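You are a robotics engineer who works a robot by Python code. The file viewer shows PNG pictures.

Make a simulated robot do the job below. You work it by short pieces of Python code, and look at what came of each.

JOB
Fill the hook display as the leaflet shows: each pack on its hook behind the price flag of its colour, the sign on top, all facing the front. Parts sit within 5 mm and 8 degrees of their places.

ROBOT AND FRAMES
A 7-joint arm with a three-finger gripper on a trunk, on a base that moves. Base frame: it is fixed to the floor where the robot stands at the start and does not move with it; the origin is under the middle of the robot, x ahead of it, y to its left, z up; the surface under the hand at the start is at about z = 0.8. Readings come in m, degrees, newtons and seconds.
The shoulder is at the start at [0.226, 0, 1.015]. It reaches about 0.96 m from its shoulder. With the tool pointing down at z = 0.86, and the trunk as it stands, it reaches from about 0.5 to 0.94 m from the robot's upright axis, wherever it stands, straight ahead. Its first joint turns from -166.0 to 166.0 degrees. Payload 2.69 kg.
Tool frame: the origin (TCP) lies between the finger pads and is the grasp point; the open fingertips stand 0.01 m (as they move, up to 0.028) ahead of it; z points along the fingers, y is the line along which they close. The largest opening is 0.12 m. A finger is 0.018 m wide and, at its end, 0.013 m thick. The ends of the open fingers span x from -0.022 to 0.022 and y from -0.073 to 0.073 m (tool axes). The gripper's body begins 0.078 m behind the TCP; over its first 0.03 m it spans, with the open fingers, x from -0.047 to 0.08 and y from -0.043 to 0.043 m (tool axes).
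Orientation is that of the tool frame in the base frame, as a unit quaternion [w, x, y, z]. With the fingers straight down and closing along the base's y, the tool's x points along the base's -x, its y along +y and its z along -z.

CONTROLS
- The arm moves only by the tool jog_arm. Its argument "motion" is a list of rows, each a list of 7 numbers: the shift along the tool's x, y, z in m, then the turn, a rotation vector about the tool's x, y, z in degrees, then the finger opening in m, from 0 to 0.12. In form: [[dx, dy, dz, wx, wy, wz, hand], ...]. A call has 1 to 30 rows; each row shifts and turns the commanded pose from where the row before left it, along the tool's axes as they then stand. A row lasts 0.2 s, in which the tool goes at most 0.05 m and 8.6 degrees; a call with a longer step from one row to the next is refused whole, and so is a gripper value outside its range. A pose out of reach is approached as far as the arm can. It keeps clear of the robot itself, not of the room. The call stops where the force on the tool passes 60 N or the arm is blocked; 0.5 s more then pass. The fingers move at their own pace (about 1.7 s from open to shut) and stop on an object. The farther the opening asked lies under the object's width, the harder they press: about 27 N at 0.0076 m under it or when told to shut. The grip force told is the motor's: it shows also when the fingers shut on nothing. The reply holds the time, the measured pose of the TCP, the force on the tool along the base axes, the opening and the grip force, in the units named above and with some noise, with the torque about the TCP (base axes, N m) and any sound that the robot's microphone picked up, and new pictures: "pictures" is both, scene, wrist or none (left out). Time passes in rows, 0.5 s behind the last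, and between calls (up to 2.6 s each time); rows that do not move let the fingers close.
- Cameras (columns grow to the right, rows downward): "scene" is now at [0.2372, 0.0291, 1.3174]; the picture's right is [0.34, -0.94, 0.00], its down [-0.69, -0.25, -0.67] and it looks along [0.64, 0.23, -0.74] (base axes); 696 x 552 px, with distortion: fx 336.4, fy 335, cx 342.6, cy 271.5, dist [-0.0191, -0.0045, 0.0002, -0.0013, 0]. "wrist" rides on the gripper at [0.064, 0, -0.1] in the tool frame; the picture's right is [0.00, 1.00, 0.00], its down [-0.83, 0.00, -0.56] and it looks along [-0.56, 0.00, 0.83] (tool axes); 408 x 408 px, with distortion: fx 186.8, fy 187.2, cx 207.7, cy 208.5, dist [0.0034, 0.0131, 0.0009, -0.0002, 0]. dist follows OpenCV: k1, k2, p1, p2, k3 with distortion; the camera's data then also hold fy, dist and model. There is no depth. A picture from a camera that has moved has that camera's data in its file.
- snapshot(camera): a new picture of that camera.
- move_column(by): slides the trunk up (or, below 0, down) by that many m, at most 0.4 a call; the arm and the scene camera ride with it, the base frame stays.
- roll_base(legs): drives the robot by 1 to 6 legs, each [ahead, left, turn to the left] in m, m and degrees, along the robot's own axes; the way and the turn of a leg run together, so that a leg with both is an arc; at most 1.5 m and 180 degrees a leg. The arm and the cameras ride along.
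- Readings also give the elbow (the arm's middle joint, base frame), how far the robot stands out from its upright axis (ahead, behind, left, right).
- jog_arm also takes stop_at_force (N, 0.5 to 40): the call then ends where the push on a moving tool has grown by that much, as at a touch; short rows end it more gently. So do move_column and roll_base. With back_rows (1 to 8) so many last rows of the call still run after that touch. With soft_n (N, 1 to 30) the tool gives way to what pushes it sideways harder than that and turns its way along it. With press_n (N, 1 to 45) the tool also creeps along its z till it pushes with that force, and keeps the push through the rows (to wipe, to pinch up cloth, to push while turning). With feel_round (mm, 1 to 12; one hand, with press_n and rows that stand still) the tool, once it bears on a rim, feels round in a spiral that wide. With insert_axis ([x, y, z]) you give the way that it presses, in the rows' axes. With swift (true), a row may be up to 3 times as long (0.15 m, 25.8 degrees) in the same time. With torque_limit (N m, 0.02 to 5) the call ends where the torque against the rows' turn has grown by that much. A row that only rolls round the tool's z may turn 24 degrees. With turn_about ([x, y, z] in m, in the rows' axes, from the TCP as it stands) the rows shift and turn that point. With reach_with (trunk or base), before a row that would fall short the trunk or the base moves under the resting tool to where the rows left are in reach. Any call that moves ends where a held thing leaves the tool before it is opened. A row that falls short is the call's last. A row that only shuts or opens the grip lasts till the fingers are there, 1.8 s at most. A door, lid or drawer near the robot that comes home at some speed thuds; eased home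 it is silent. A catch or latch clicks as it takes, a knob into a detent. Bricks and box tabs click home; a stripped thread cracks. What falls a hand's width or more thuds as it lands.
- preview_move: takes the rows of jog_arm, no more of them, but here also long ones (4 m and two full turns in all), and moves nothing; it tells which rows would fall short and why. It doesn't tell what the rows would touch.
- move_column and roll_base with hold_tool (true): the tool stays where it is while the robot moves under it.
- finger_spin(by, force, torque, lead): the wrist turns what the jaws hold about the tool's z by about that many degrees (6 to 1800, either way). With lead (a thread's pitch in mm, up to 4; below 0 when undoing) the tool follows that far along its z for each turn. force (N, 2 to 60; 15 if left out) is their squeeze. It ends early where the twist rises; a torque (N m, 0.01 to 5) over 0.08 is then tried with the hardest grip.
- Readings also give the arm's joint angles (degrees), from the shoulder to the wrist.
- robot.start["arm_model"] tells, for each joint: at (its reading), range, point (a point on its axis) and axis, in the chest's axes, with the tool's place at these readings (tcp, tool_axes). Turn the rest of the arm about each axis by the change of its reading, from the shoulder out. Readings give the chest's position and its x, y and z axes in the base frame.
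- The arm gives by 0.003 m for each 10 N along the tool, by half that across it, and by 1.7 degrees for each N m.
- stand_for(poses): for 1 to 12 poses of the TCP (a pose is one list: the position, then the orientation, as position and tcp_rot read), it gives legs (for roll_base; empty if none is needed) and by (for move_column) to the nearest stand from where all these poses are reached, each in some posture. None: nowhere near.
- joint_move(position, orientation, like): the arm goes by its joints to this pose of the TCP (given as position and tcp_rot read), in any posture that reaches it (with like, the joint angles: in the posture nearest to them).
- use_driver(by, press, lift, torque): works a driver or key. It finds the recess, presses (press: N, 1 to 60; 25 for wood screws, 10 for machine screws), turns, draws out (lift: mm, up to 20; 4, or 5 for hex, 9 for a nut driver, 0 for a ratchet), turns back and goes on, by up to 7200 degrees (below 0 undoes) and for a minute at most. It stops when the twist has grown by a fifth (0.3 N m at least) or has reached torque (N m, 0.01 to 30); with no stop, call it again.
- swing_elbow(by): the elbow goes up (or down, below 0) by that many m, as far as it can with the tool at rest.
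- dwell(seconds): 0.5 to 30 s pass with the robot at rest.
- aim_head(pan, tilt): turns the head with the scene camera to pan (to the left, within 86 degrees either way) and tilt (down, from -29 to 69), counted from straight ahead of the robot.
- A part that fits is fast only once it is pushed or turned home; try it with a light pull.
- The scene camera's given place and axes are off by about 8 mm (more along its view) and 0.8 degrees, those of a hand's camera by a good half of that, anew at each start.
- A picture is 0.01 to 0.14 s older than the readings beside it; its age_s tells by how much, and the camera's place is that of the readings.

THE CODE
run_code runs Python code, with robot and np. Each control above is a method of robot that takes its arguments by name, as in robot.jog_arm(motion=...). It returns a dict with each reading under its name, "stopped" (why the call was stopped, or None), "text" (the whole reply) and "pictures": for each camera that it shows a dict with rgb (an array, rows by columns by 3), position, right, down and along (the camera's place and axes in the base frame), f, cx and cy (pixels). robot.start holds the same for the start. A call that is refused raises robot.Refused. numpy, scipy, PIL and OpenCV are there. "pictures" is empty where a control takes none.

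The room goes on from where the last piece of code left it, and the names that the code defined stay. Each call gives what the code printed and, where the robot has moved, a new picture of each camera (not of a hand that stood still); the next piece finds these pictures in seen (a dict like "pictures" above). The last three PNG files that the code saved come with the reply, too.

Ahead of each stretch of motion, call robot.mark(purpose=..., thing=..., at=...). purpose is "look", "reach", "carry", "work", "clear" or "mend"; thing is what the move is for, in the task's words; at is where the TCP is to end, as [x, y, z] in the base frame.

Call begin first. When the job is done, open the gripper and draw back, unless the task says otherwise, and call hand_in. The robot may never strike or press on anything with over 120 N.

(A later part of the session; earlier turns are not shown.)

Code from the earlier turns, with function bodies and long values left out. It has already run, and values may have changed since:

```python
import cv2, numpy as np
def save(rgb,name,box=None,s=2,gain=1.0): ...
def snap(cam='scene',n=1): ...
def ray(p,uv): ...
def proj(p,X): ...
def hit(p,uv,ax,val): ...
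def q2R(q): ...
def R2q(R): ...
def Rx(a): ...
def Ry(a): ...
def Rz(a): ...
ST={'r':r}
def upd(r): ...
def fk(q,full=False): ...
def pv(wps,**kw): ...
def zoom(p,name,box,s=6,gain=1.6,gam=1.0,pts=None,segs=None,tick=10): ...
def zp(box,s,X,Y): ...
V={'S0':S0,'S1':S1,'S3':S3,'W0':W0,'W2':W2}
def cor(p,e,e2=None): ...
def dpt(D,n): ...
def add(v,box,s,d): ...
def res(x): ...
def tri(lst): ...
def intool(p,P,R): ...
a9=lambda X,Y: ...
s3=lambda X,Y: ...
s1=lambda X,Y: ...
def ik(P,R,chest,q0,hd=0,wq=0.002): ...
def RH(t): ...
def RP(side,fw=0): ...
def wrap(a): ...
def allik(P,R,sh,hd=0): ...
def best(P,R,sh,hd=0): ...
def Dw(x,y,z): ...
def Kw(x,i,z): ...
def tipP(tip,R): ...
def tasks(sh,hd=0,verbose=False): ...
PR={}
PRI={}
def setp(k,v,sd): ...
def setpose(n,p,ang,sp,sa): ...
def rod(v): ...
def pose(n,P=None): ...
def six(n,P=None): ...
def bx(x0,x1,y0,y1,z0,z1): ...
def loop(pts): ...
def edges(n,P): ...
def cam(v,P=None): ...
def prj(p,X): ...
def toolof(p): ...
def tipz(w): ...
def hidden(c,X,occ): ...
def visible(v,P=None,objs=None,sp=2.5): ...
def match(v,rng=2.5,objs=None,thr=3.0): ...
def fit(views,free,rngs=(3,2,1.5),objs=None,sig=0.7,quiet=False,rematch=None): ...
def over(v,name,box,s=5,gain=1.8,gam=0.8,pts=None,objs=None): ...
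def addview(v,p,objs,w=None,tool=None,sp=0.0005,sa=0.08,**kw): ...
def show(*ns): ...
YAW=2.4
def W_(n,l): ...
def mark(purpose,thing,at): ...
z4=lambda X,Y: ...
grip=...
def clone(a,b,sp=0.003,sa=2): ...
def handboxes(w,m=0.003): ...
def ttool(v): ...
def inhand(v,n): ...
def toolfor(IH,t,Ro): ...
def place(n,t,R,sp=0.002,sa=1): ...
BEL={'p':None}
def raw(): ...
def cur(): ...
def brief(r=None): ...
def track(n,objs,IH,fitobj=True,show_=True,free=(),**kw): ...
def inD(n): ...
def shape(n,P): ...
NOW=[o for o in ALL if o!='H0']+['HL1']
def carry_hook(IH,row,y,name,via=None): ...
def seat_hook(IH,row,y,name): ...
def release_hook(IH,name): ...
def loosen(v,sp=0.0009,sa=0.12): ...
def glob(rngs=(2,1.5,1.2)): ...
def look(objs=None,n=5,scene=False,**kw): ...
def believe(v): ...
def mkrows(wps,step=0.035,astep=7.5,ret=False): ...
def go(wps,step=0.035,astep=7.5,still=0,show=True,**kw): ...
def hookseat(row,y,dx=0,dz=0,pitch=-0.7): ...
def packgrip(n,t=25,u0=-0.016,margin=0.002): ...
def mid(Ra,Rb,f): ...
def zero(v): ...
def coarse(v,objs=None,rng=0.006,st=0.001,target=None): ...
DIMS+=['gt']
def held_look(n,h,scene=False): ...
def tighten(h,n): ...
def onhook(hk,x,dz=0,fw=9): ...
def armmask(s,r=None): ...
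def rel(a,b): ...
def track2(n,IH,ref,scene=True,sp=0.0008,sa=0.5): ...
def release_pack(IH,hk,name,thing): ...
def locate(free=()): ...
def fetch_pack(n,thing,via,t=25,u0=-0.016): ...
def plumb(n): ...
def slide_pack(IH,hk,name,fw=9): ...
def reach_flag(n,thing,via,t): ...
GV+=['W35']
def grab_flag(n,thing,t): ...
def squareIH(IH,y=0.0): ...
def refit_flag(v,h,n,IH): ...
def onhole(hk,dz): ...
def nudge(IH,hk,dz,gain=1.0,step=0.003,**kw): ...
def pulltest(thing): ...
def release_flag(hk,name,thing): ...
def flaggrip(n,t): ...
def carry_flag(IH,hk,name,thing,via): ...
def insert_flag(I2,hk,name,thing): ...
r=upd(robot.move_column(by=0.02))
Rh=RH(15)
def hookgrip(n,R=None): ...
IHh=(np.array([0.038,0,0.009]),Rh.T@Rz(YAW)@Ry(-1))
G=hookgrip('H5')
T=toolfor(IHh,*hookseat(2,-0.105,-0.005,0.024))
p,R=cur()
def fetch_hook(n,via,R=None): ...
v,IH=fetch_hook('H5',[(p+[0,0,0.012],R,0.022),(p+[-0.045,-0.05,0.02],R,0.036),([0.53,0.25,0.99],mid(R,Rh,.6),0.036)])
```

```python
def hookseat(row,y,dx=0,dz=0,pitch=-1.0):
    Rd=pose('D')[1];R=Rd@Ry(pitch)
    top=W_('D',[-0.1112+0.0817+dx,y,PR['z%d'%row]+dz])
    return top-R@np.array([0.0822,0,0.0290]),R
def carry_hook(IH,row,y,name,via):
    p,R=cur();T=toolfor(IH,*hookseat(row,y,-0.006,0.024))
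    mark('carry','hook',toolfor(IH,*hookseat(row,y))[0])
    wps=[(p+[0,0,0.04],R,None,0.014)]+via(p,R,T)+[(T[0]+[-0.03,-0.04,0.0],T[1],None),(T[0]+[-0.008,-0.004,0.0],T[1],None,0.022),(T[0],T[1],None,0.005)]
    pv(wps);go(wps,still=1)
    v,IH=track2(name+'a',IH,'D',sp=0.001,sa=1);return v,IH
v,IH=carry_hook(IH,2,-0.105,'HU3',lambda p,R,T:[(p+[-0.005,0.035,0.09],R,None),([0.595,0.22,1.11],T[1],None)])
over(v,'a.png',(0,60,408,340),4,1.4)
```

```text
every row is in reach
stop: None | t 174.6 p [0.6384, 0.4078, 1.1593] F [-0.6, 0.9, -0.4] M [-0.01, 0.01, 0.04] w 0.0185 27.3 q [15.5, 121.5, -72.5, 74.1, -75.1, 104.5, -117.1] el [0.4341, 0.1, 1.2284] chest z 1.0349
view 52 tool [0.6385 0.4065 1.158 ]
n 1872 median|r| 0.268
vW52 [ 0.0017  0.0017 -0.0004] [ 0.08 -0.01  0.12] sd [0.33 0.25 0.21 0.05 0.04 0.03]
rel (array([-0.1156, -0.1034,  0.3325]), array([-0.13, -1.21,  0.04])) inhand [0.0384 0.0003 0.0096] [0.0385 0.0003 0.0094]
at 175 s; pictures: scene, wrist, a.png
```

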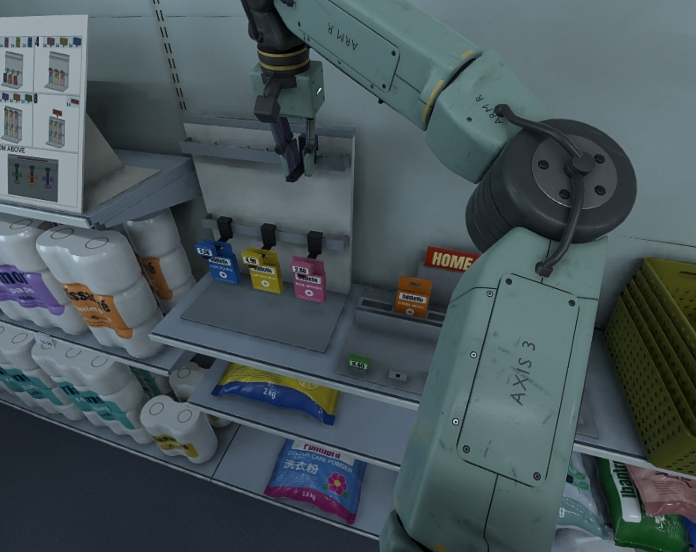

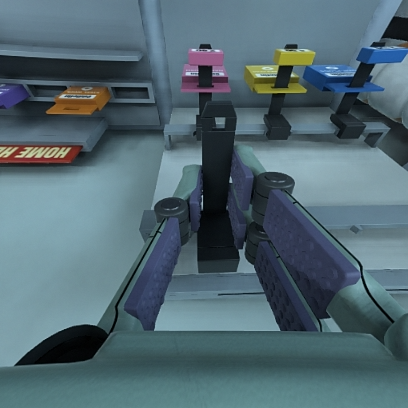

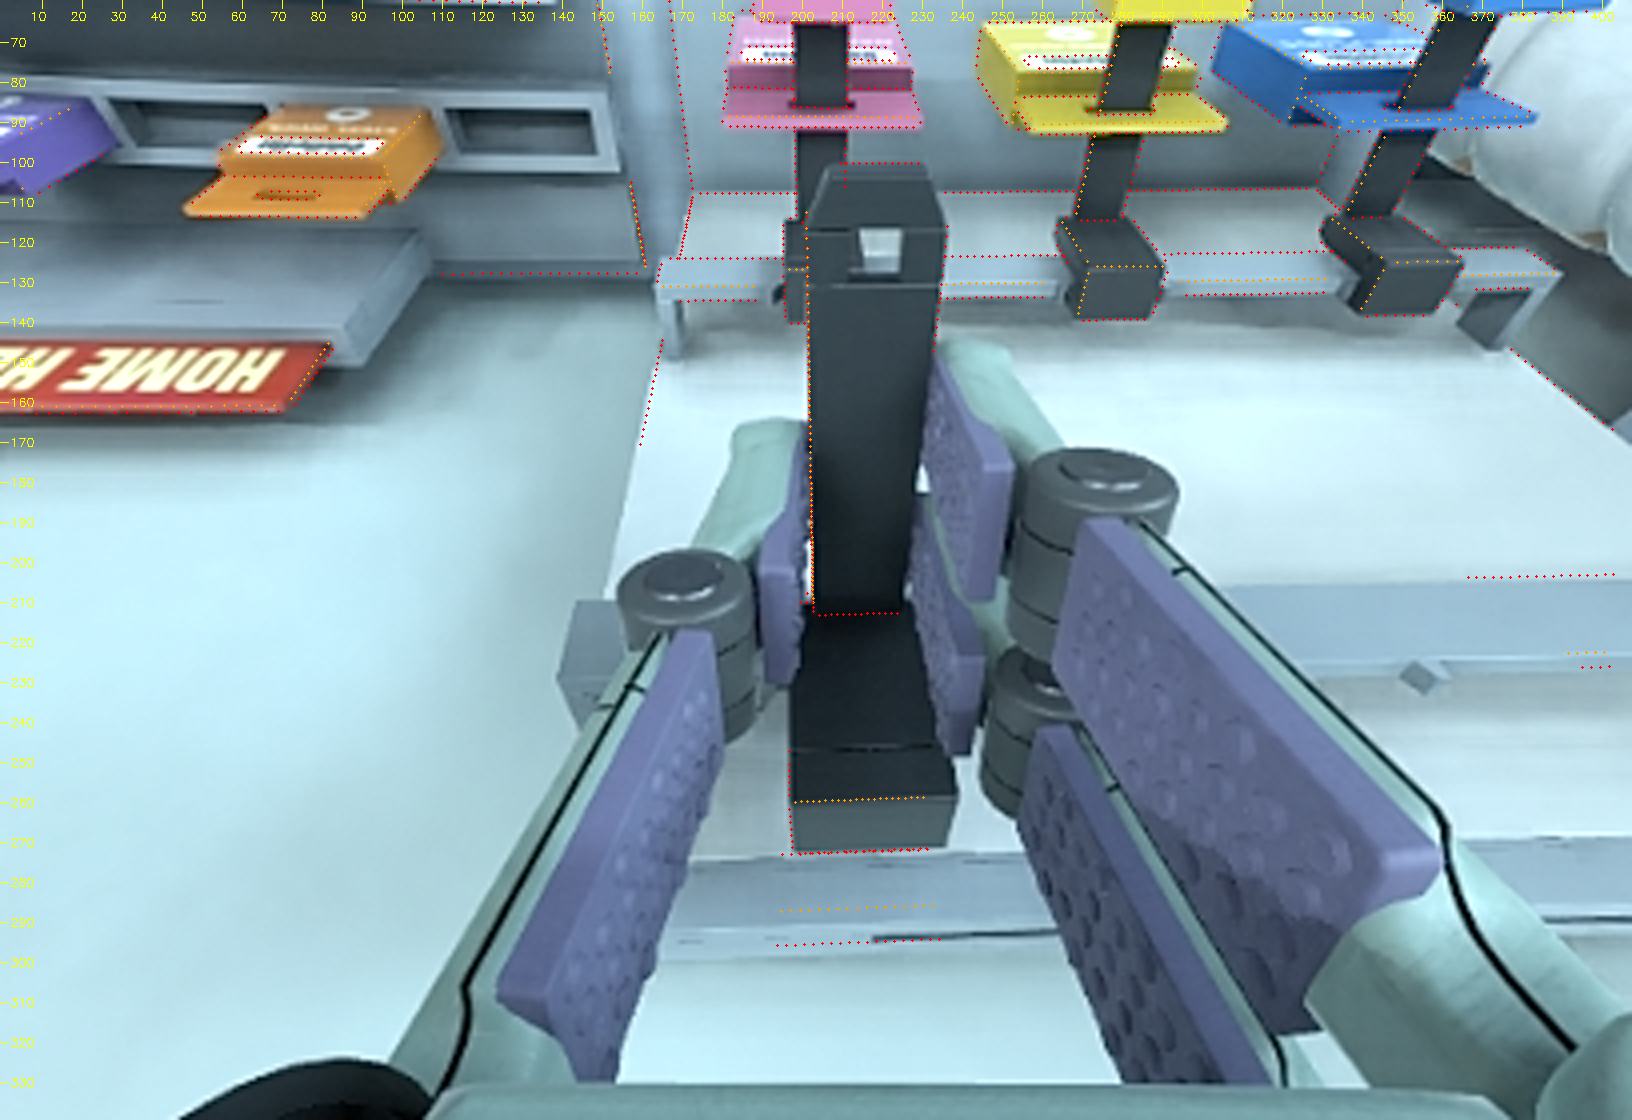

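```python
def renew(names,views):
    for n in names:
        m=n+'n';clone(n,m,0.0015,1.5);NOW[NOW.index(n)]=m
        for v in views: V[v]['objs']=[m if o==n else o for o in V[v]['objs']]
renew([a+'L'+b for a in 'HPF' for b in '123'],['W52','S52'])
setp('zt',0.379,0.001);setp('ch',0.016,0.001);setp('bt',0.02,0.001)
GV+=['W52','S52'];glob((3,2,1.5,1.2));show('vW52','D','z1','z2','rh','rx','rt','zt','ch','bt');print(inD('HU3a'))
for i in '123': print(inD('HL%sn'%i),rel('PL%sn'%i,'HL%sn'%i),rel('FL%sn'%i,'HL%sn'%i))
over('W52','a.png',(0,20,408,340),4,1.4)
```

```text
n 20635 median|r| 0.169
vW52 [ 0.0017  0.0013 -0.0006] [ 0.01 -0.01  0.08] sd [0.45 0.36 0.35 0.06 0.06 0.04]
D [0.7158 0.5156 0.8085] [0.01 0.01 2.34] sd [0.24 0.21 0.21 0.02 0.02 0.04]
z1 0.1679; z2 0.3381; rh 0.0221; rx -0.0308; rt 0.0053; zt 0.3758; ch 0.0121; bt 0.0214; (array([-0.1159, -0.1034,  0.3323]), array([-0.15, -1.44,  0.04]))
(array([-0.1102,  0.1054,  0.1351]), array([ 0.4 , -1.69, -0.24])) (array([ 0.0371, -0.0002, -0.0066]), array([0.58, 0.09, 0.11])) (array([ 0.0007, -0.0002,  0.0015]), array([-0.66,  0.08,  0.  ]))
(array([-0.1106,  0.0003,  0.1352]), array([ 0.13, -1.41, -0.22])) (array([ 0.0367, -0.0006, -0.0057]), array([ 0.37, -0.45,  0.5 ])) (array([0.0004, 0.    , 0.0012]), array([ 0.08, -0.23, -0.15]))
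(array([-0.111 , -0.1047,  0.1357]), array([ 0.2 , -1.34,  0.  ])) (array([ 0.0353,  0.0004, -0.0041]), array([ 0.45, -1.52, -0.5 ])) (array([0.0007, 0.0002, 0.0008]), array([-0.34,  0.12, -0.85]))
at 175 s; pictures: a.png
```

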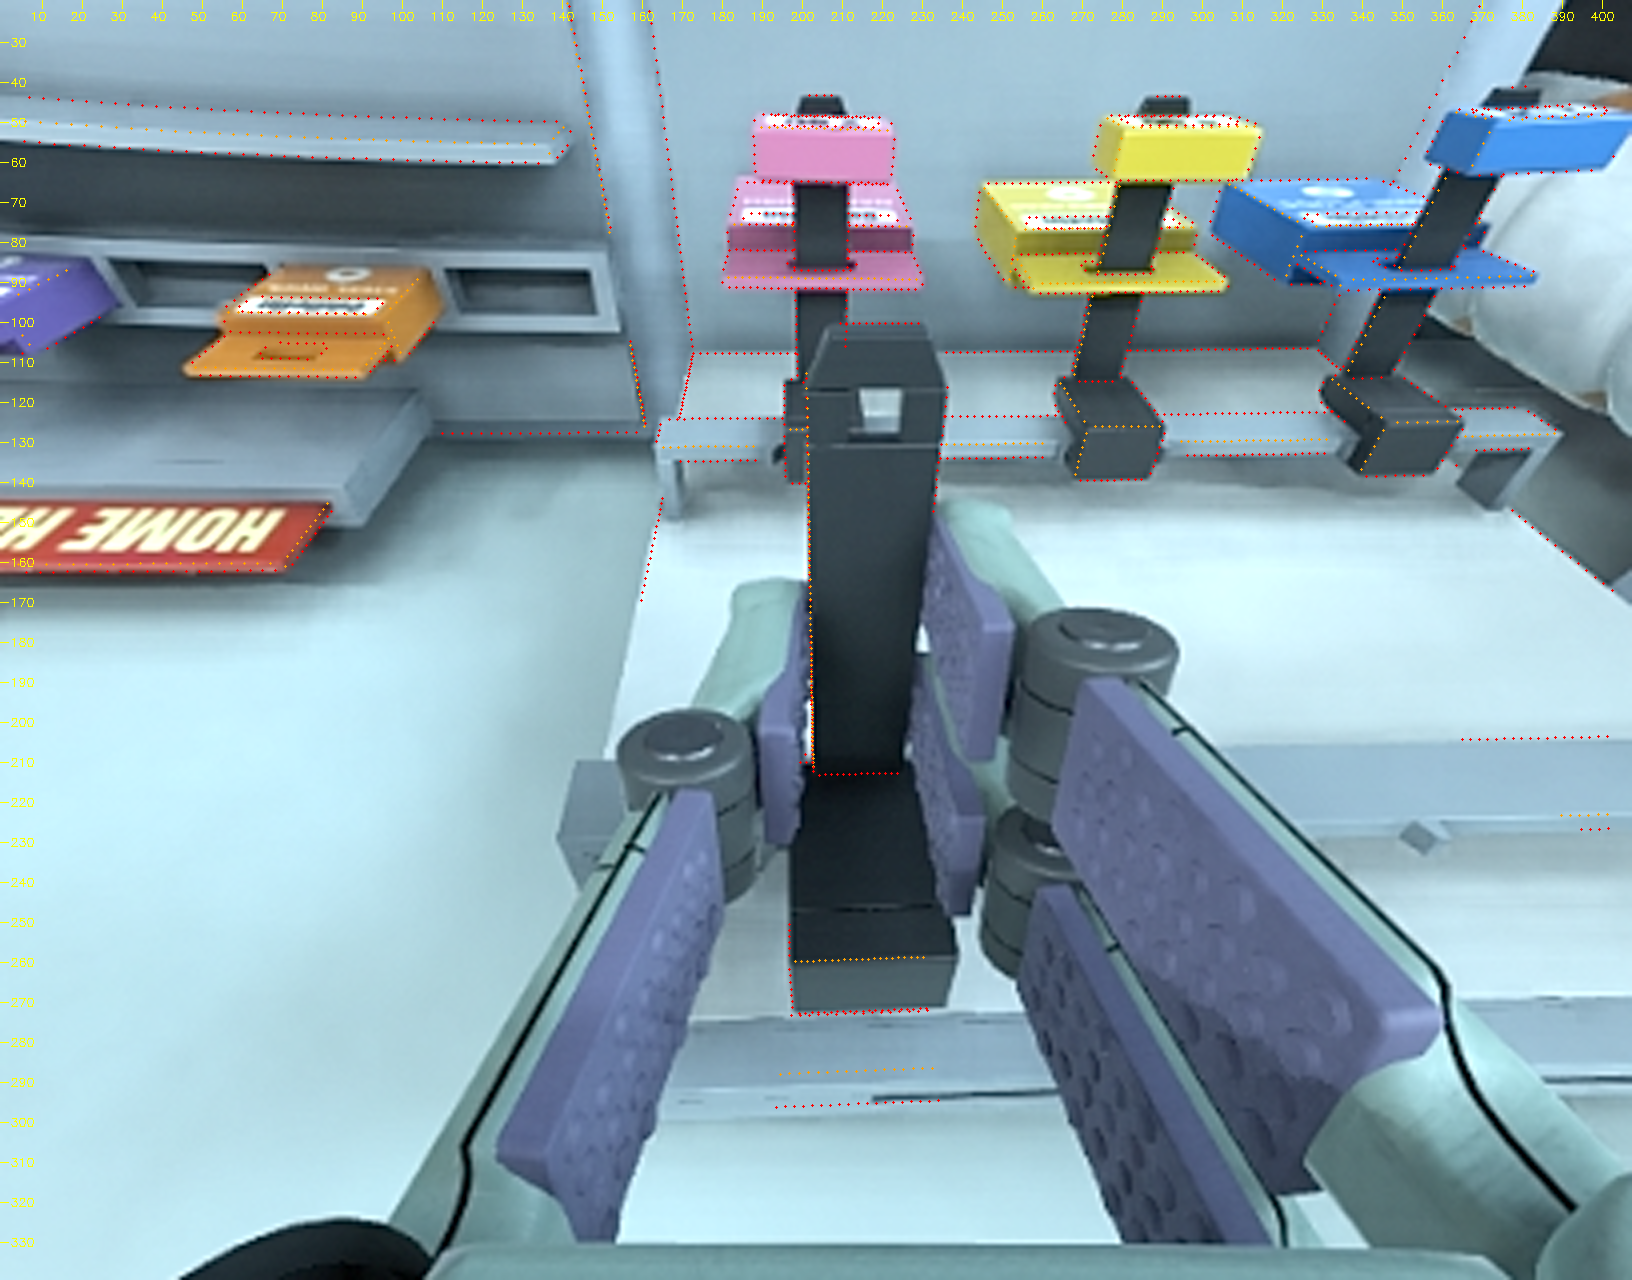

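```python
def hookseat(row,y,dx=0,dz=0,pitch=-1.0):
    Rd=pose('D')[1];R=Rd@Ry(pitch)
    top=W_('D',[-0.1110+0.0817+dx,y,0.1679+0.17*(row-1)+dz])
    return top-R@np.array([0.0822,0,0.0305]),R
believe('W52');IH=inhand('W52','HU3a')
def seat_hook(IH,row,y,name):
    A=toolfor(IH,*hookseat(row,y,-0.0005,0.020));B=toolfor(IH,*hookseat(row,y,0,-0.0005))
    go([(*A,None,0.004),(*B,None,0.004)],stop_at_force=9)
    return track2(name+'b',IH,'D',sp=0.001,sa=1)
def release_hook(IH,name):
    mark('clear','hook',cur()[0]+[-0.015,0,0.02]);grip(0.036,1,False)
    v,_=track2(name,IH,'D',sp=0.002,sa=2);NOW.append(name)
    over(v,'a.png',(100,80,330,300),4,1.4);return v
v,IH=seat_hook(IH,2,-0.105,'HU3')
if inD('HU3b')[0][2]<0.309: v=release_hook(IH,'HU3');GV+=[v,'S'+v[1:]]
```

```text
stop: None | t 176.6 p [0.6431, 0.4064, 1.1342] F [1.4, 1.2, 3.4] M [0.05, -0.17, 0.02] w 0.0182 26.4 q [16.7, 119.4, -73.4, 77.2, -75.9, 102.4, -116.0] el [0.4411, 0.0928, 1.2205] chest z 1.035
view 53 tool [0.6439 0.4064 1.1314]
n 1877 median|r| 0.22
vW53 [ 0.0004  0.0013 -0.0014] [ 0.21 -0.08  0.07] sd [0.27 0.21 0.16 0.05 0.04 0.03]
rel (array([-0.1115, -0.105 ,  0.3061]), array([-0.29, -1.22, -0.07])) inhand [0.0382 0.0004 0.0091] [0.0382 0.0004 0.0093]
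view 54 tool [0.6439 0.4065 1.1314]
n 2013 median|r| 0.219
vW54 [ 0.0003  0.0013 -0.0011] [ 0.12 -0.    0.1 ] sd [0.27 0.2  0.15 0.04 0.04 0.03]
rel (array([-0.1109, -0.1043,  0.3052]), array([-0.06, -1.85, -0.44])) inhand [0.0382 0.001  0.0099] [0.0382 0.0004 0.0091]
at 178 s; pictures: scene, wrist, a.png
```

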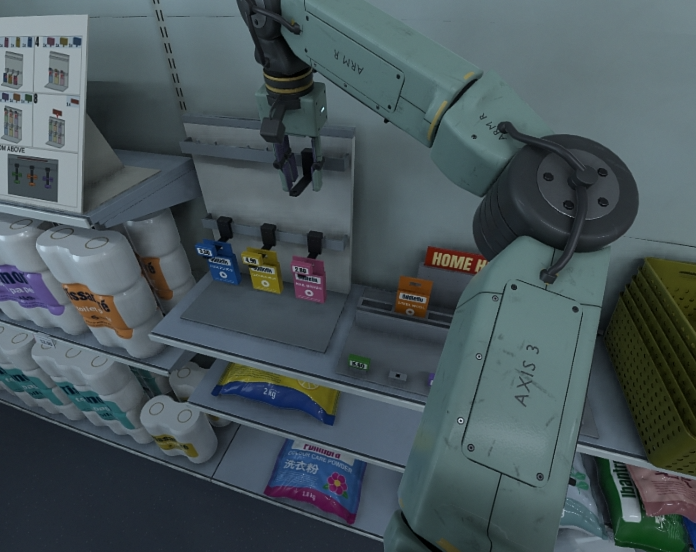

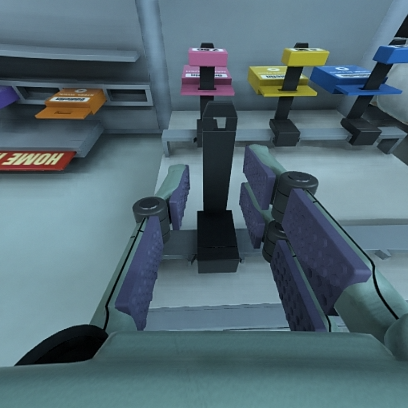

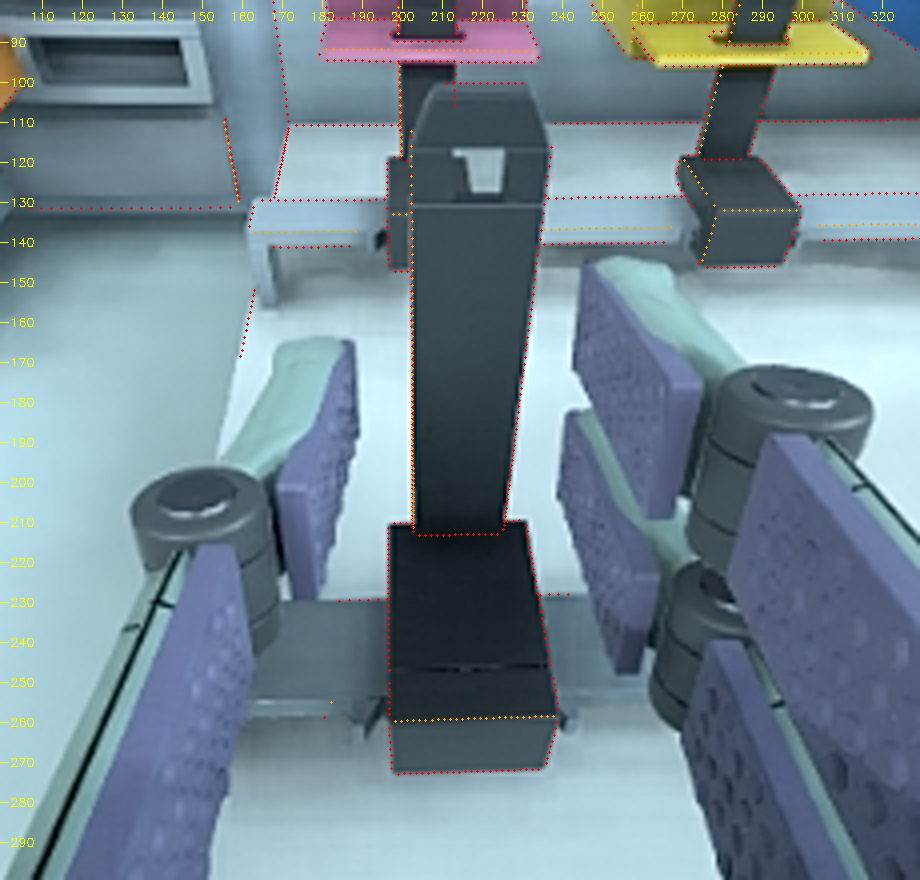

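```python
p,R=cur()
v,IH=fetch_hook('H4',[(p+[-0.02,0,0.026],R,0.036,0.017),(p+[-0.04,-0.06,0.024],Rh,0.036),([0.595,0.28,1.11],Rh,0.036)]);print(IH)
if 0.017<ST['r']['gripper_width']<0.02:
    v,IH=carry_hook(IH,2,0,'HU2',lambda p,R,T:[(p+[-0.005,0.035,0.09],R,None),([0.585,0.31,1.165],Ry(-6)@T[1],None),([0.59,0.42,1.172],Ry(-6)@T[1],None)])
```

```text
stop: None | t 182.5 p [0.596, -0.0313, 0.8559] F [0.4, 0.0, 0.3] M [0.01, 0.05, 0.0] w 0.0362 0.0 q [81.6, 84.7, -79.0, 116.2, -97.9, 89.5, -148.5] el [0.2258, -0.2051, 1.0079] chest z 1.0339
view 55 tool [ 0.5959 -0.0298  0.8547]
vW55 [-0.0011 -0.0003  0.0001] [ 0.06 -0.02  0.01] sd [0.13 0.16 0.08 0.07 0.05 0.04]
err [-0.0024  0.0004 -0.0004]
stop: None | t 183.5 p [0.5982, -0.0331, 0.839] F [-1.0, 0.0, 1.1] M [0.0, -0.05, -0.03] w 0.0305 0.4 q [81.8, 83.5, -81.0, 116.0, -99.8, 88.2, -148.9] el [0.2247, -0.2027, 1.0] chest z 1.0341
stop: None | t 184.2 p [0.5982, -0.033, 0.839] F [0.2, -0.1, 0.5] M [-0.01, -0.01, 0.02] w 0.0179 27.0 q [81.8, 83.5, -81.0, 116.0, -99.7, 88.2, -149.0] el [0.2247, -0.2027, 1.0] chest z 1.0341
['mean force: [-0.14, 0.07, 0.54]']
view 56 tool [ 0.5988 -0.0319  0.838 ]
n 327 median|r| 0.236
vW56 [-0.0007 -0.0002 -0.0007] [ 0.13  0.07 -0.1 ] sd [0.1  0.13 0.07 0.07 0.05 0.07]
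H4 [ 0.5651 -0.0326  0.8192] [-0.07 -0.9   2.22] sd [0.36 0.32 0.34 0.24 0.29 0.2 ]
H4h [ 0.5659 -0.0338  0.8189] [-0.11 -0.92  2.89] sd [0.34 0.14 0.81 0.82 0.71 0.29]
(array([0.036 , 0.0001, 0.0104]), array([[-0.9708,  0.0078, -0.2396],
       [ 0.008 ,  1.    ,  0.0004],
       [ 0.2396, -0.0015, -0.9709]]))
every row is in reach
stop: None | t 190.1 p [0.6325, 0.5127, 1.1594] F [-0.6, 0.5, 0.9] M [-0.01, -0.01, -0.02] w 0.0179 26.8 q [-5.9, 120.6, -78.4, 57.1, -83.3, 108.9, -116.1] el [0.4343, 0.2144, 1.2245] chest z 1.0343
view 57 tool [0.6311 0.5119 1.1586]
n 1886 median|r| 0.228
vW57 [0.0005 0.0011 0.0007] [-0.07 -0.05  0.13] sd [0.17 0.16 0.12 0.03 0.03 0.02]
rel (array([-0.115 ,  0.0006,  0.3313]), array([-0.29, -1.15, -0.68])) inhand [0.0355 0.0002 0.0103] [0.036  0.0001 0.0104]
at 190 s; pictures: scene, wrist
```

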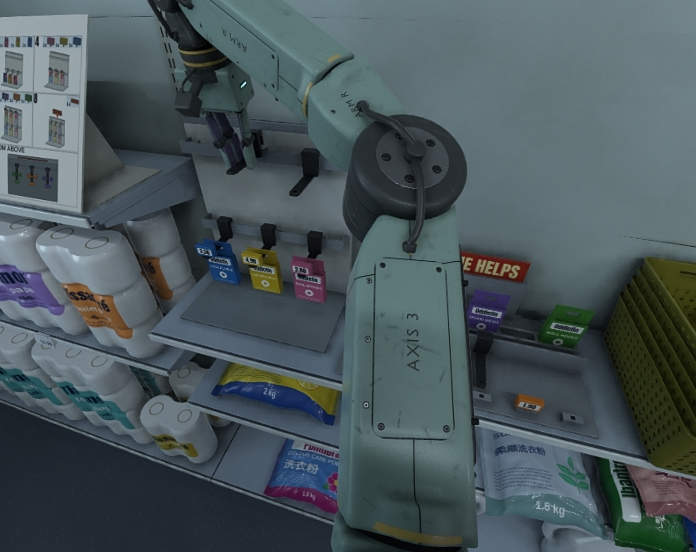

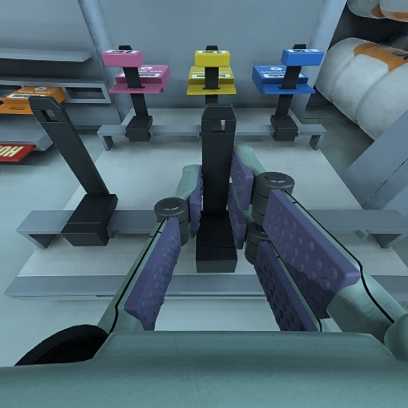

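```python
GV+=['W57']
v,IH=seat_hook(IH,2,0,'HU2')
if inD('HU2b')[0][2]<0.309:
    v=release_hook(IH,'HU2');GV+=[v,'S'+v[1:]]
    t,a_=inD('HU2')
    if abs(t[2]-0.3053)<0.002 and abs(a_[0])<1:
        p,R=cur()
        v,IH=fetch_hook('H3',[(p+[-0.02,0,0.028],R,0.036,0.017),([0.585,0.45,1.17],RH(20),0.036),([0.585,0.35,1.162],RH(20),0.036),([0.59,0.28,1.11],Rh,0.036)]);print(IH)
```

```text
stop: None | t 192.0 p [0.6382, 0.5125, 1.1328] F [3.5, -0.1, 2.6] M [0.02, -0.12, 0.01] w 0.0179 26.7 q [-3.5, 118.4, -78.3, 61.5, -83.4, 106.3, -114.5] el [0.447, 0.2071, 1.2127] chest z 1.0343
view 58 tool [0.6371 0.511  1.133 ]
n 1889 median|r| 0.236
vW58 [0.0006 0.001  0.0001] [-0.17 -0.    0.03] sd [0.15 0.16 0.1  0.04 0.03 0.02]
rel (array([-0.1095, -0.0004,  0.3062]), array([-0.05, -1.16, -0.24])) inhand [0.0355 0.0002 0.0103] [0.0355 0.0002 0.0103]
view 59 tool [0.6362 0.5106 1.1336]
n 1973 median|r| 0.227
vW59 [0.0011 0.0001 0.0009] [-0.09 -0.04  0.03] sd [0.16 0.15 0.11 0.04 0.03 0.02]
rel (array([-0.1112, -0.0002,  0.3059]), array([-0.19, -1.45, -0.19])) inhand [0.036  0.0004 0.01  ] [0.0355 0.0002 0.0103]
stop: None | t 198.1 p [0.5938, 0.0434, 0.8539] F [-0.2, -0.3, 0.0] M [0.01, 0.0, -0.01] w 0.0359 0.1 q [75.9, 89.2, -82.2, 121.6, -97.0, 86.3, -136.3] el [0.2611, -0.1938, 1.0334] chest z 1.0346
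view 60 tool [0.5946 0.0443 0.8535]
vW60 [-0.0013 -0.0011  0.0001] [ 0.11  0.08 -0.06] sd [0.12 0.14 0.05 0.05 0.04 0.03]
err [-0.0013  0.0005 -0.0023]
stop: None | t 199.0 p [0.5935, 0.0429, 0.84] F [-0.2, -1.0, 1.1] M [-0.05, 0.02, 0.0] w 0.0302 0.1 q [76.2, 88.4, -83.8, 121.9, -98.5, 85.4, -136.3] el [0.2565, -0.194, 1.0273] chest z 1.0346
stop: None | t 200.0 p [0.5935, 0.0429, 0.84] F [0.1, -0.1, 0.2] M [-0.01, 0.01, -0.02] w 0.018 26.8 q [76.2, 88.4, -83.8, 121.9, -98.4, 85.4, -136.3] el [0.2565, -0.194, 1.0273] chest z 1.0346
['mean force: [-0.11, -0.01, -0.07]']
view 61 tool [0.5926 0.0424 0.8394]
n 363 median|r| 0.247
vW61 [-0.0007  0.0006  0.0003] [0.08 0.09 0.05] sd [0.12 0.12 0.05 0.05 0.04 0.03]
H3 [0.5622 0.0414 0.8191] [-0.02 -1.03  2.25] sd [0.31 0.28 0.28 0.23 0.22 0.15]
H3h [0.5615 0.0405 0.8203] [-0.01 -0.57  2.3 ] sd [0.28 0.14 0.63 0.57 0.5  0.27]
(array([0.0355, 0.    , 0.0105]), array([[-0.9689, -0.0026, -0.2473],
       [-0.0024,  1.    , -0.001 ],
       [ 0.2473, -0.0004, -0.9689]]))
at 200 s; pictures: scene, wrist, a.png
```

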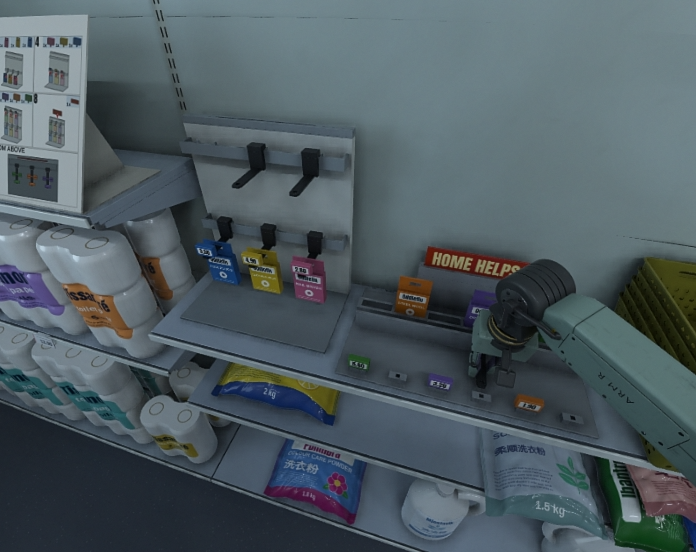

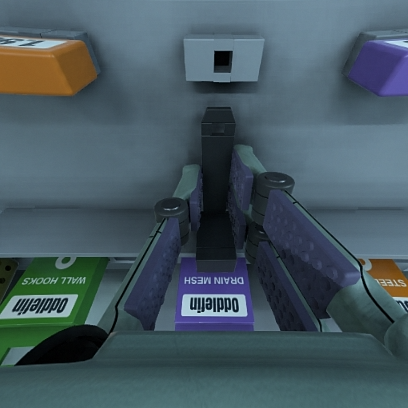

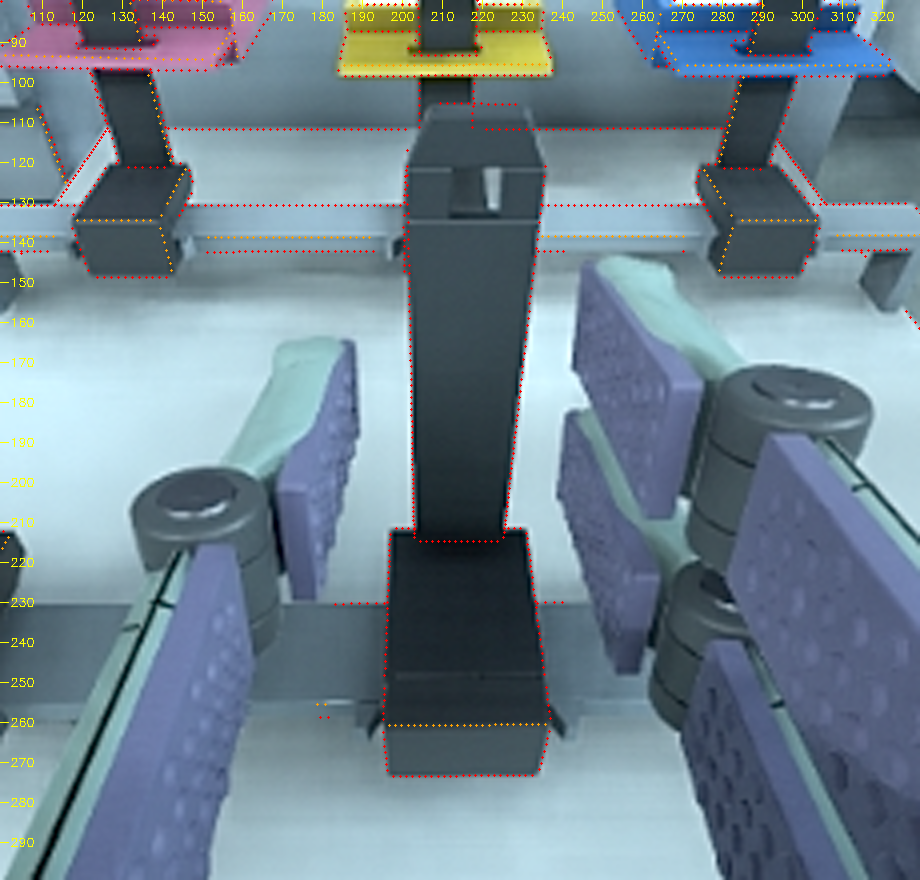

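```python
addview('S61',snap('scene',5),[o for o in NOW],0.018,ttool('W61'));armmask('S61');GV.append('S61')
def ihpack(t,u0=-0.016):
    G,Rg=packgrip('P3',t,u0);return Rg.T@(pose('P3')[0]-G),Rg.T@Rz(YAW)
for b in [(-0.05,0.2),(-0.03,0.19),(-0.015,0.18),(0.0,0.17),(-0.02,0.22)]:
    sh=np.array([b[0]+0.226,b[1],1.034]);B=lambda P,R:round(best(P,R,sh)[0])
    print(b,'hook',B(*toolfor(IH,*hookseat(2,.105,0,0.024))),'via',[B([0.585,y,1.17],RH(21)) for y in(.31,.42,.53)],
     'pickP',[B(*packgrip(n,t)) for n,t in(('P3',25),('P1',25),('P5',10))],'placeP',[B(*toolfor(ihpack(t),W_('D',[x,y,.3035]),Rz(YAW)@Ry(-9))) for y,t in((-.105,25),(0,25),(.105,10),(-.105,10)) for x in(-.15,-.074)],
     'pickF',[B(*flaggrip(n,t)) for n,t in(('F2',20),('F4',20),('F0',20))],'placeF',[B(W_('D',[-.11,y-.01,0.306+0.065]),RP(20)) for y in(-.105,0,.105)],
     'sign',[B(tipP([.757,.087,.948],RP(s,18)),RP(s,18)) for s in(30,35)],[B(tipP(W_('D',[.005,0,0.379+0.06]),RP(s,7)),RP(s,7)) for s in(30,35)])
```

```text
(-0.05, 0.2) hook 4 via [6, 4, 3] pickP [23, 27, 18] placeP [19, 19, 19, 18, 8, 9, 10, 10] pickF [23, 28, 15] placeF [10, 10, 10] sign [32, 32] [6, 9]
(-0.03, 0.19) hook 4 via [6, 3, 3] pickP [24, 28, 19] placeP [19, 19, 19, 18, 8, 9, 10, 10] pickF [19, 28, 11] placeF [10, 10, 10] sign [32, 33] [7, 10]
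(-0.015, 0.18) hook 3 via [5, 3, 2] pickP [24, 28, 19] placeP [19, 19, 18, 18, 8, 9, 10, 10] pickF [16, 28, 9] placeF [10, 11, 10] sign [33, 34] [7, 10]
(0.0, 0.17) hook 3 via [5, 3, 1] pickP [25, 29, 20] placeP [20, 19, 18, 18, 8, 9, 10, 10] pickF [13, 28, 6] placeF [11, 11, 10] sign [33, 35] [7, 11]
(-0.02, 0.22) hook 3 via [7, 4, 2] pickP [23, 27, 19] placeP [19, 19, 18, 19, 8, 9, 10, 10] pickF [20, 27, 10] placeF [10, 11, 10] sign [32, 32] [7, 10]
at 200 s; pictures: none, as the robot has not moved
```

```python
p,R=cur();T=toolfor(IH,*hookseat(2,0.105,-0.006,0.024));mark('carry','hook',toolfor(IH,*hookseat(2,0.105))[0])
go([(p+[0,0,0.04],R,None,0.014),(p+[-0.015,0.035,0.09],R,None),([0.545,0.2,1.09],Ry(-3)@R,None)])
r=upd(robot.roll_base(legs=[[0.045,0.055,0]]));brief();print(r['robot x, y, heading'])
BEL['p']=None;BEL['Rc']=cur()[1]
v,I2=track2('HU1z',IH,'D',scene=False)
wps=[([0.585,0.33,1.165],Ry(-7)@T[1],None),([0.58,0.53,1.17],Ry(-7)@T[1],None),(T[0]+[-0.03,-0.04,0.0],T[1],None),(T[0]+[-0.008,-0.004,0.0],T[1],None,0.022),(T[0],T[1],None,0.005)]
if 'every row' in pv(wps)['text']:
    go(wps,still=1);v,IH=track2('HU1a',IH,'D',sp=0.001,sa=1)
    over(v,'a.png',(0,20,408,340),3,1.4)
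```

```text
stop: None | t 202.6 p [0.5439, 0.2025, 1.0928] F [0.2, 1.0, -0.5] M [-0.03, 0.0, -0.02] w 0.018 27.4 q [57.9, 112.9, -56.2, 116.0, -70.3, 100.3, -115.0] el [0.3374, -0.1069, 1.1899] chest z 1.0346
stop: None | t 204.0 p [0.5883, 0.2587, 1.093] F [-0.6, -0.7, -0.1] M [0.0, 0.03, -0.03] w 0.018 26.8 q [58.0, 112.7, -56.1, 116.1, -70.4, 100.1, -115.1] el [0.3805, -0.0545, 1.191] chest z 1.0341
[-0.0433, 0.2031, 0.4]
view 62 tool [0.5884 0.257  1.0918]
n 789 median|r| 0.252
vW62 [0.0005 0.0006 0.0002] [0.02 0.12 0.07] sd [0.35 0.29 0.21 0.05 0.04 0.03]
rel (array([-0.1689, -0.2524,  0.2628]), array([-0.38, -3.99, -0.33])) inhand [0.0364 0.0001 0.01  ] [0.0355 0.     0.0105]
every row is in reach
stop: None | t 207.4 p [0.6263, 0.6167, 1.1596] F [0.9, -0.5, -0.6] M [0.01, 0.02, 0.02] w 0.018 27.0 q [-12.1, 121.5, -79.5, 58.4, -82.3, 109.7, -109.2] el [0.4693, 0.305, 1.227] chest z 1.034
view 63 tool [0.6263 0.6171 1.1588]
n 1685 median|r| 0.223
vW63 [ 0.     -0.0002 -0.0004] [-0.19  0.11  0.11] sd [0.16 0.17 0.15 0.04 0.03 0.03]
rel (array([-0.1172,  0.1054,  0.3315]), array([-0.53, -0.97, -0.16])) inhand [0.0356 0.     0.0101] [0.0355 0.     0.0105]
at 207 s; pictures: scene, wrist, a.png
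```

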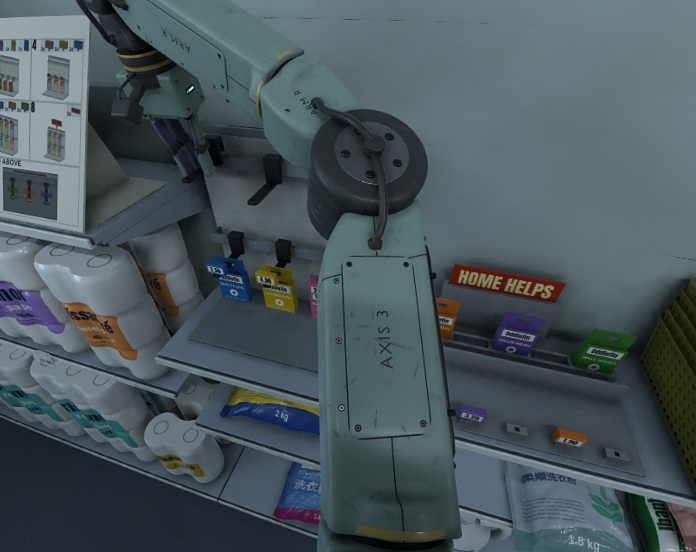

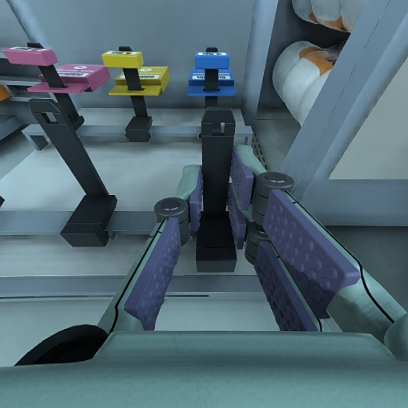

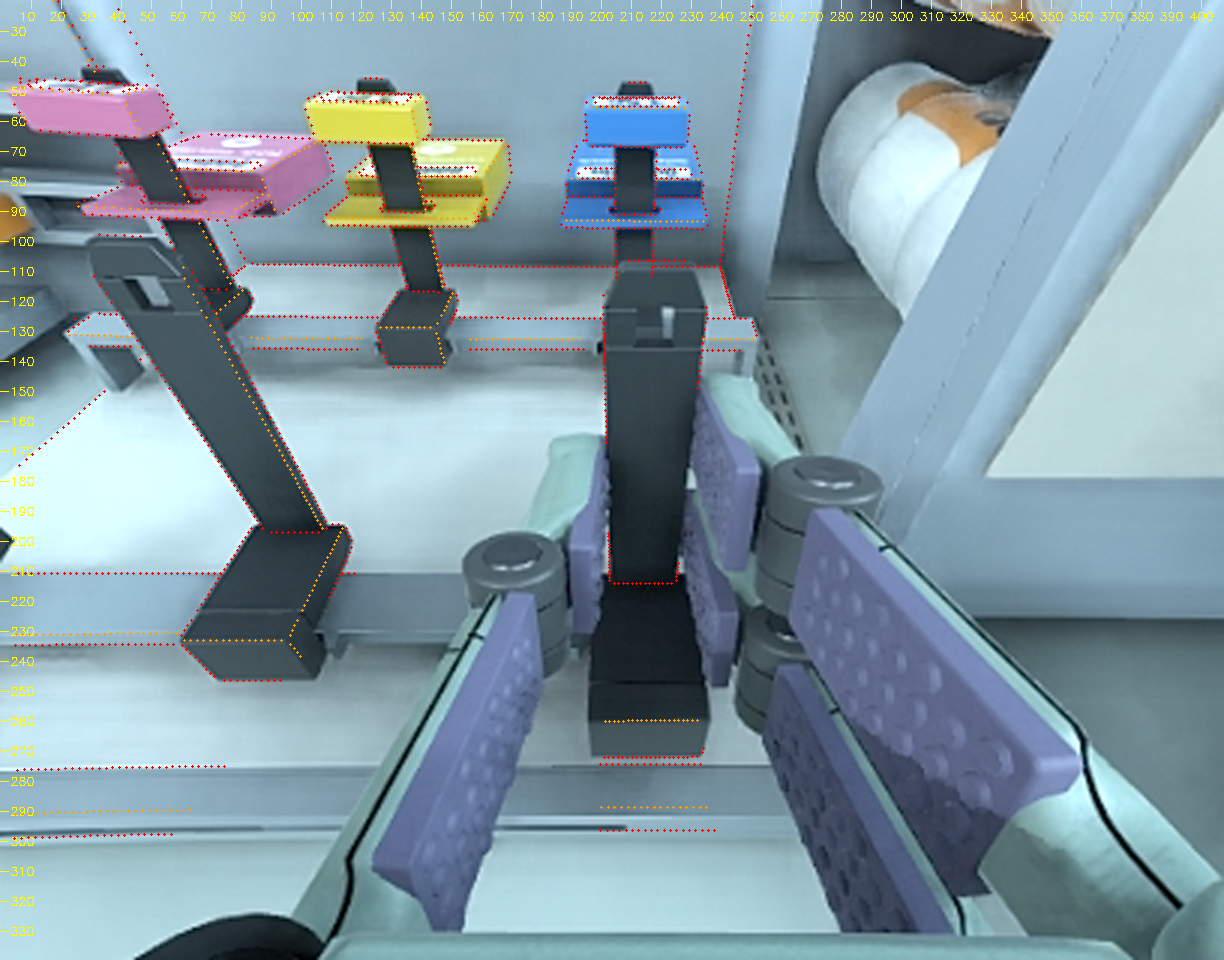

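```python
GV+=['W63']
v,IH=seat_hook(IH,2,0.105,'HU1')
if inD('HU1b')[0][2]<0.309:
    v=release_hook(IH,'HU1');GV+=[v,'S'+v[1:]]
    t,a_=inD('HU1')
    if abs(t[2]-0.3053)<0.002 and abs(a_[0])<1:
        p,R=cur()
        v,IH=fetch_pack('P3','purple pack',[(p+[-0.02,0,0.028],R,0.036,0.017),([0.58,0.55,1.17],RH(21),0.036),([0.585,0.34,1.162],RH(21),0.02)])
```

```text
stop: None | t 209.5 p [0.6312, 0.6162, 1.1338] F [-3.6, -1.1, 1.8] M [-0.03, 0.01, 0.0] w 0.018 26.5 q [-9.7, 119.4, -79.4, 62.9, -82.7, 106.9, -107.2] el [0.4825, 0.2934, 1.2162] chest z 1.0341
view 64 tool [0.6313 0.6172 1.1334]
n 1715 median|r| 0.219
vW64 [-0.0003  0.0012 -0.0007] [-0.21  0.11  0.05] sd [0.15 0.16 0.13 0.03 0.03 0.03]
rel (array([-0.1113,  0.1053,  0.3071]), array([-0.11, -1.49, -0.3 ])) inhand [0.0356 0.0001 0.0102] [0.0356 0.     0.0101]
view 65 tool [0.6332 0.6173 1.134 ]
n 1804 median|r| 0.207
vW65 [ 0.0005 -0.0004 -0.0005] [-0.16  0.05  0.07] sd [0.16 0.16 0.13 0.04 0.03 0.03]
rel (array([-0.1096,  0.1055,  0.3068]), array([-0.07, -0.45, -0.01])) inhand [ 0.0347 -0.0003  0.0099] [0.0356 0.0001 0.0102]
stop: None | t 217.0 p [0.6992, 0.0132, 0.9468] F [0.2, 0.5, 0.3] M [0.0, -0.01, 0.0] w 0.0201 0.0 q [67.0, 94.7, -76.7, 75.6, -63.3, 99.7, -77.3] el [0.3543, -0.1128, 1.0705] chest z 1.0337
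view 66 tool [0.6999 0.0129 0.9453]
vW66 [ 0.0001  0.0001 -0.    ] [-0.1  -0.07 -0.09] sd [0.15 0.26 0.12 0.06 0.04 0.02]
err [-0.0033 -0.0044 -0.0037]
stop: None | t 218.9 p [0.7049, 0.019, 0.9282] F [0.3, 0.3, -0.6] M [-0.01, 0.01, -0.01] w 0.0032 24.0 q [66.5, 93.6, -77.9, 76.3, -64.7, 98.1, -77.1] el [0.3565, -0.112, 1.0668] chest z 1.0337
['mean force: [0.02, -0.12, -0.15]']
view 67 tool [0.7054 0.017  0.9278]
n 515 median|r| 0.187
vW67 [-0.0003 -0.001  -0.0003] [ 0.03 -0.18 -0.05] sd [0.22 0.3  0.13 0.06 0.06 0.04]
P3 [0.7018 0.047  0.9004] [0.06 0.43 2.3 ] sd [0.28 0.27 0.22 0.14 0.16 0.15]
P3h [0.7034 0.0475 0.9004] [0.09 1.1  2.4 ] sd [0.11 0.32 0.2  0.15 0.2  0.23]
(array([ 0.0154, -0.0001,  0.0372]), array([[-0.0098,  0.9103,  0.4138],
       [ 0.9998,  0.0023,  0.0186],
       [ 0.0159,  0.4139, -0.9102]]))
at 219 s; pictures: scene, wrist, a.png
```

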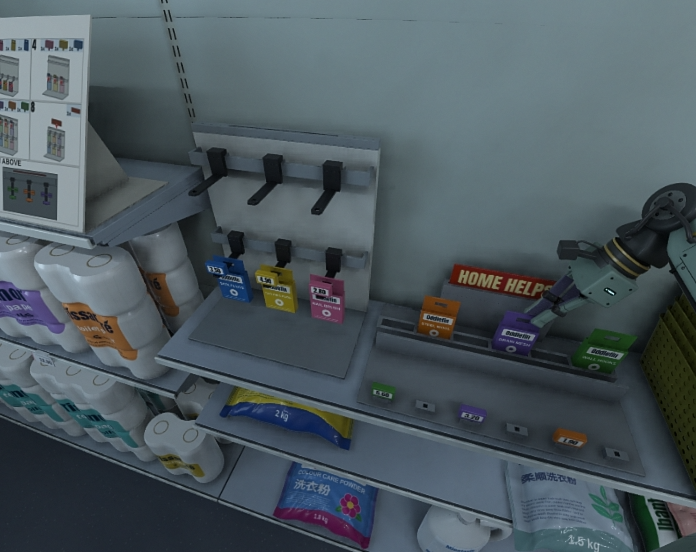

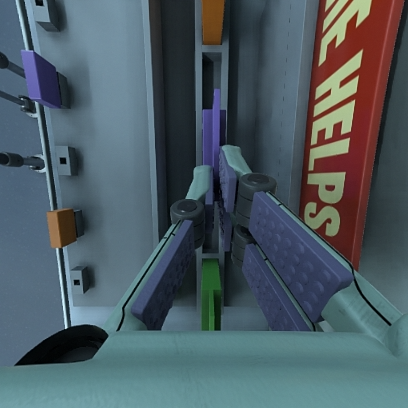

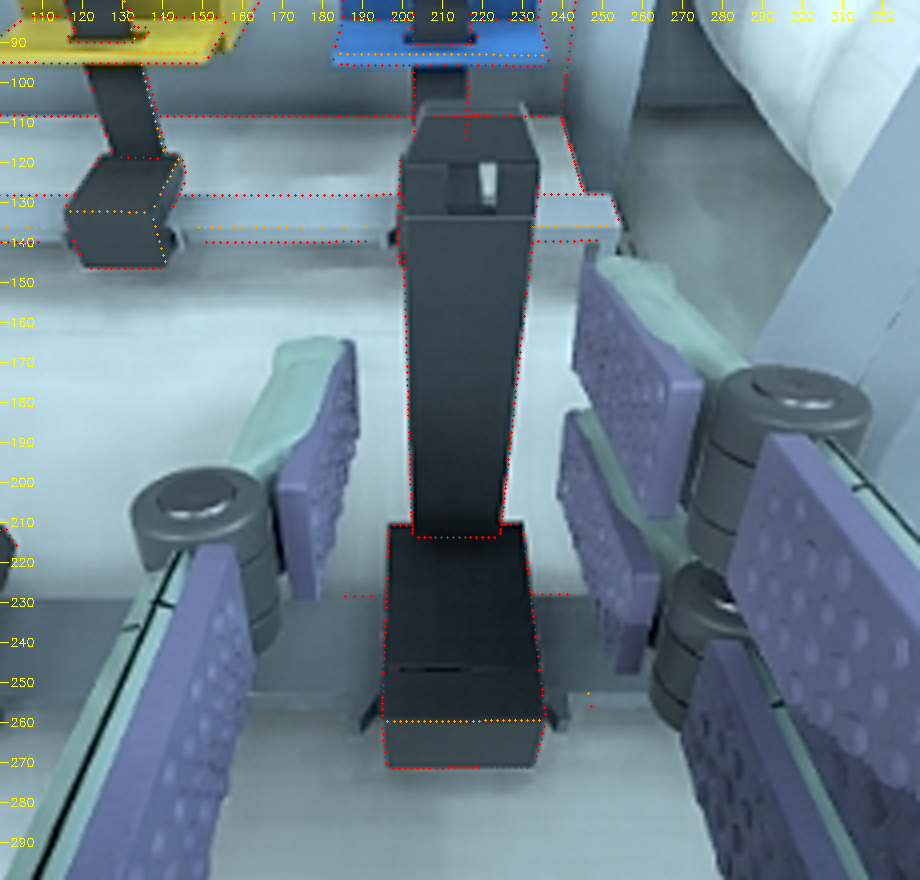

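```python
show(*DIMS,'pbody','pbot');print()
dz=PR['ptop']-0.013
packs=sorted({k.split('.')[0] for k in PR if k[0]=='P' and '.' in k});ingv={o for v in GV for o in V[v]['objs']}
for n in packs:
    if n in ingv or n=='P3h': print(n,round(PR[n+'.z'],4),round(PRI[n+'.z'][0],4),end=' | ')
```

```text
hw 0.1694; bd 0.1768; rx -0.0308; rw 0.1648; z1 0.1679; z2 0.3381; rh 0.0221; zt 0.3758; ch 0.0121; rt 0.0053; bt 0.0214; hbw 0.0178; hbt 0.0033; htip 0.0093; hsw 0.0276; hsh 0.0398; hsb -0.0034; hsd 0.0193; pw 0.066; pt 0.018; psw 0.0237; psh 0.0158; ptop 0.0173; ft 0.0117; fw 0.0396; fh 0.0221; gw 0.1993; k0 -0.0472; k2 -0.4159; k3 0.0408; kz 0.8054; plw 0.0557; pl0 -0.0367; pl1 -0.0191; flw 0.0323; fl0 0.002; fl1 0.0187; hft 0.0084; pht 0.003; kr0 0.0781; kr1 0.0839; kr2 0.8509; gt 0.0038; pbody -0.0187; pbot -0.098; 
P0 0.9007 0.903 | P1 0.9003 0.903 | P2 0.9005 0.903 | P2h 0.9045 0.9045 | P3 0.9004 0.903 | P3h 0.9004 0.9004 | P4 0.9003 0.903 | P5 0.9003 0.903 | PL1 0.9407 0.9407 | PL1a 0.9371 0.9384 | PL1n 0.9381 0.9407 | PL2 0.9389 0.9406 | PL2a 0.9425 0.9423 | PL2b 0.9418 0.9419 | PL2n 0.9389 0.9407 | PL3 0.9391 0.9412 | PL3a 0.9417 0.9462 | PL3b 0.9418 0.9421 | PL3n 0.9409 0.9411 |
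at 219 s; pictures: none, as the robot has not moved
```

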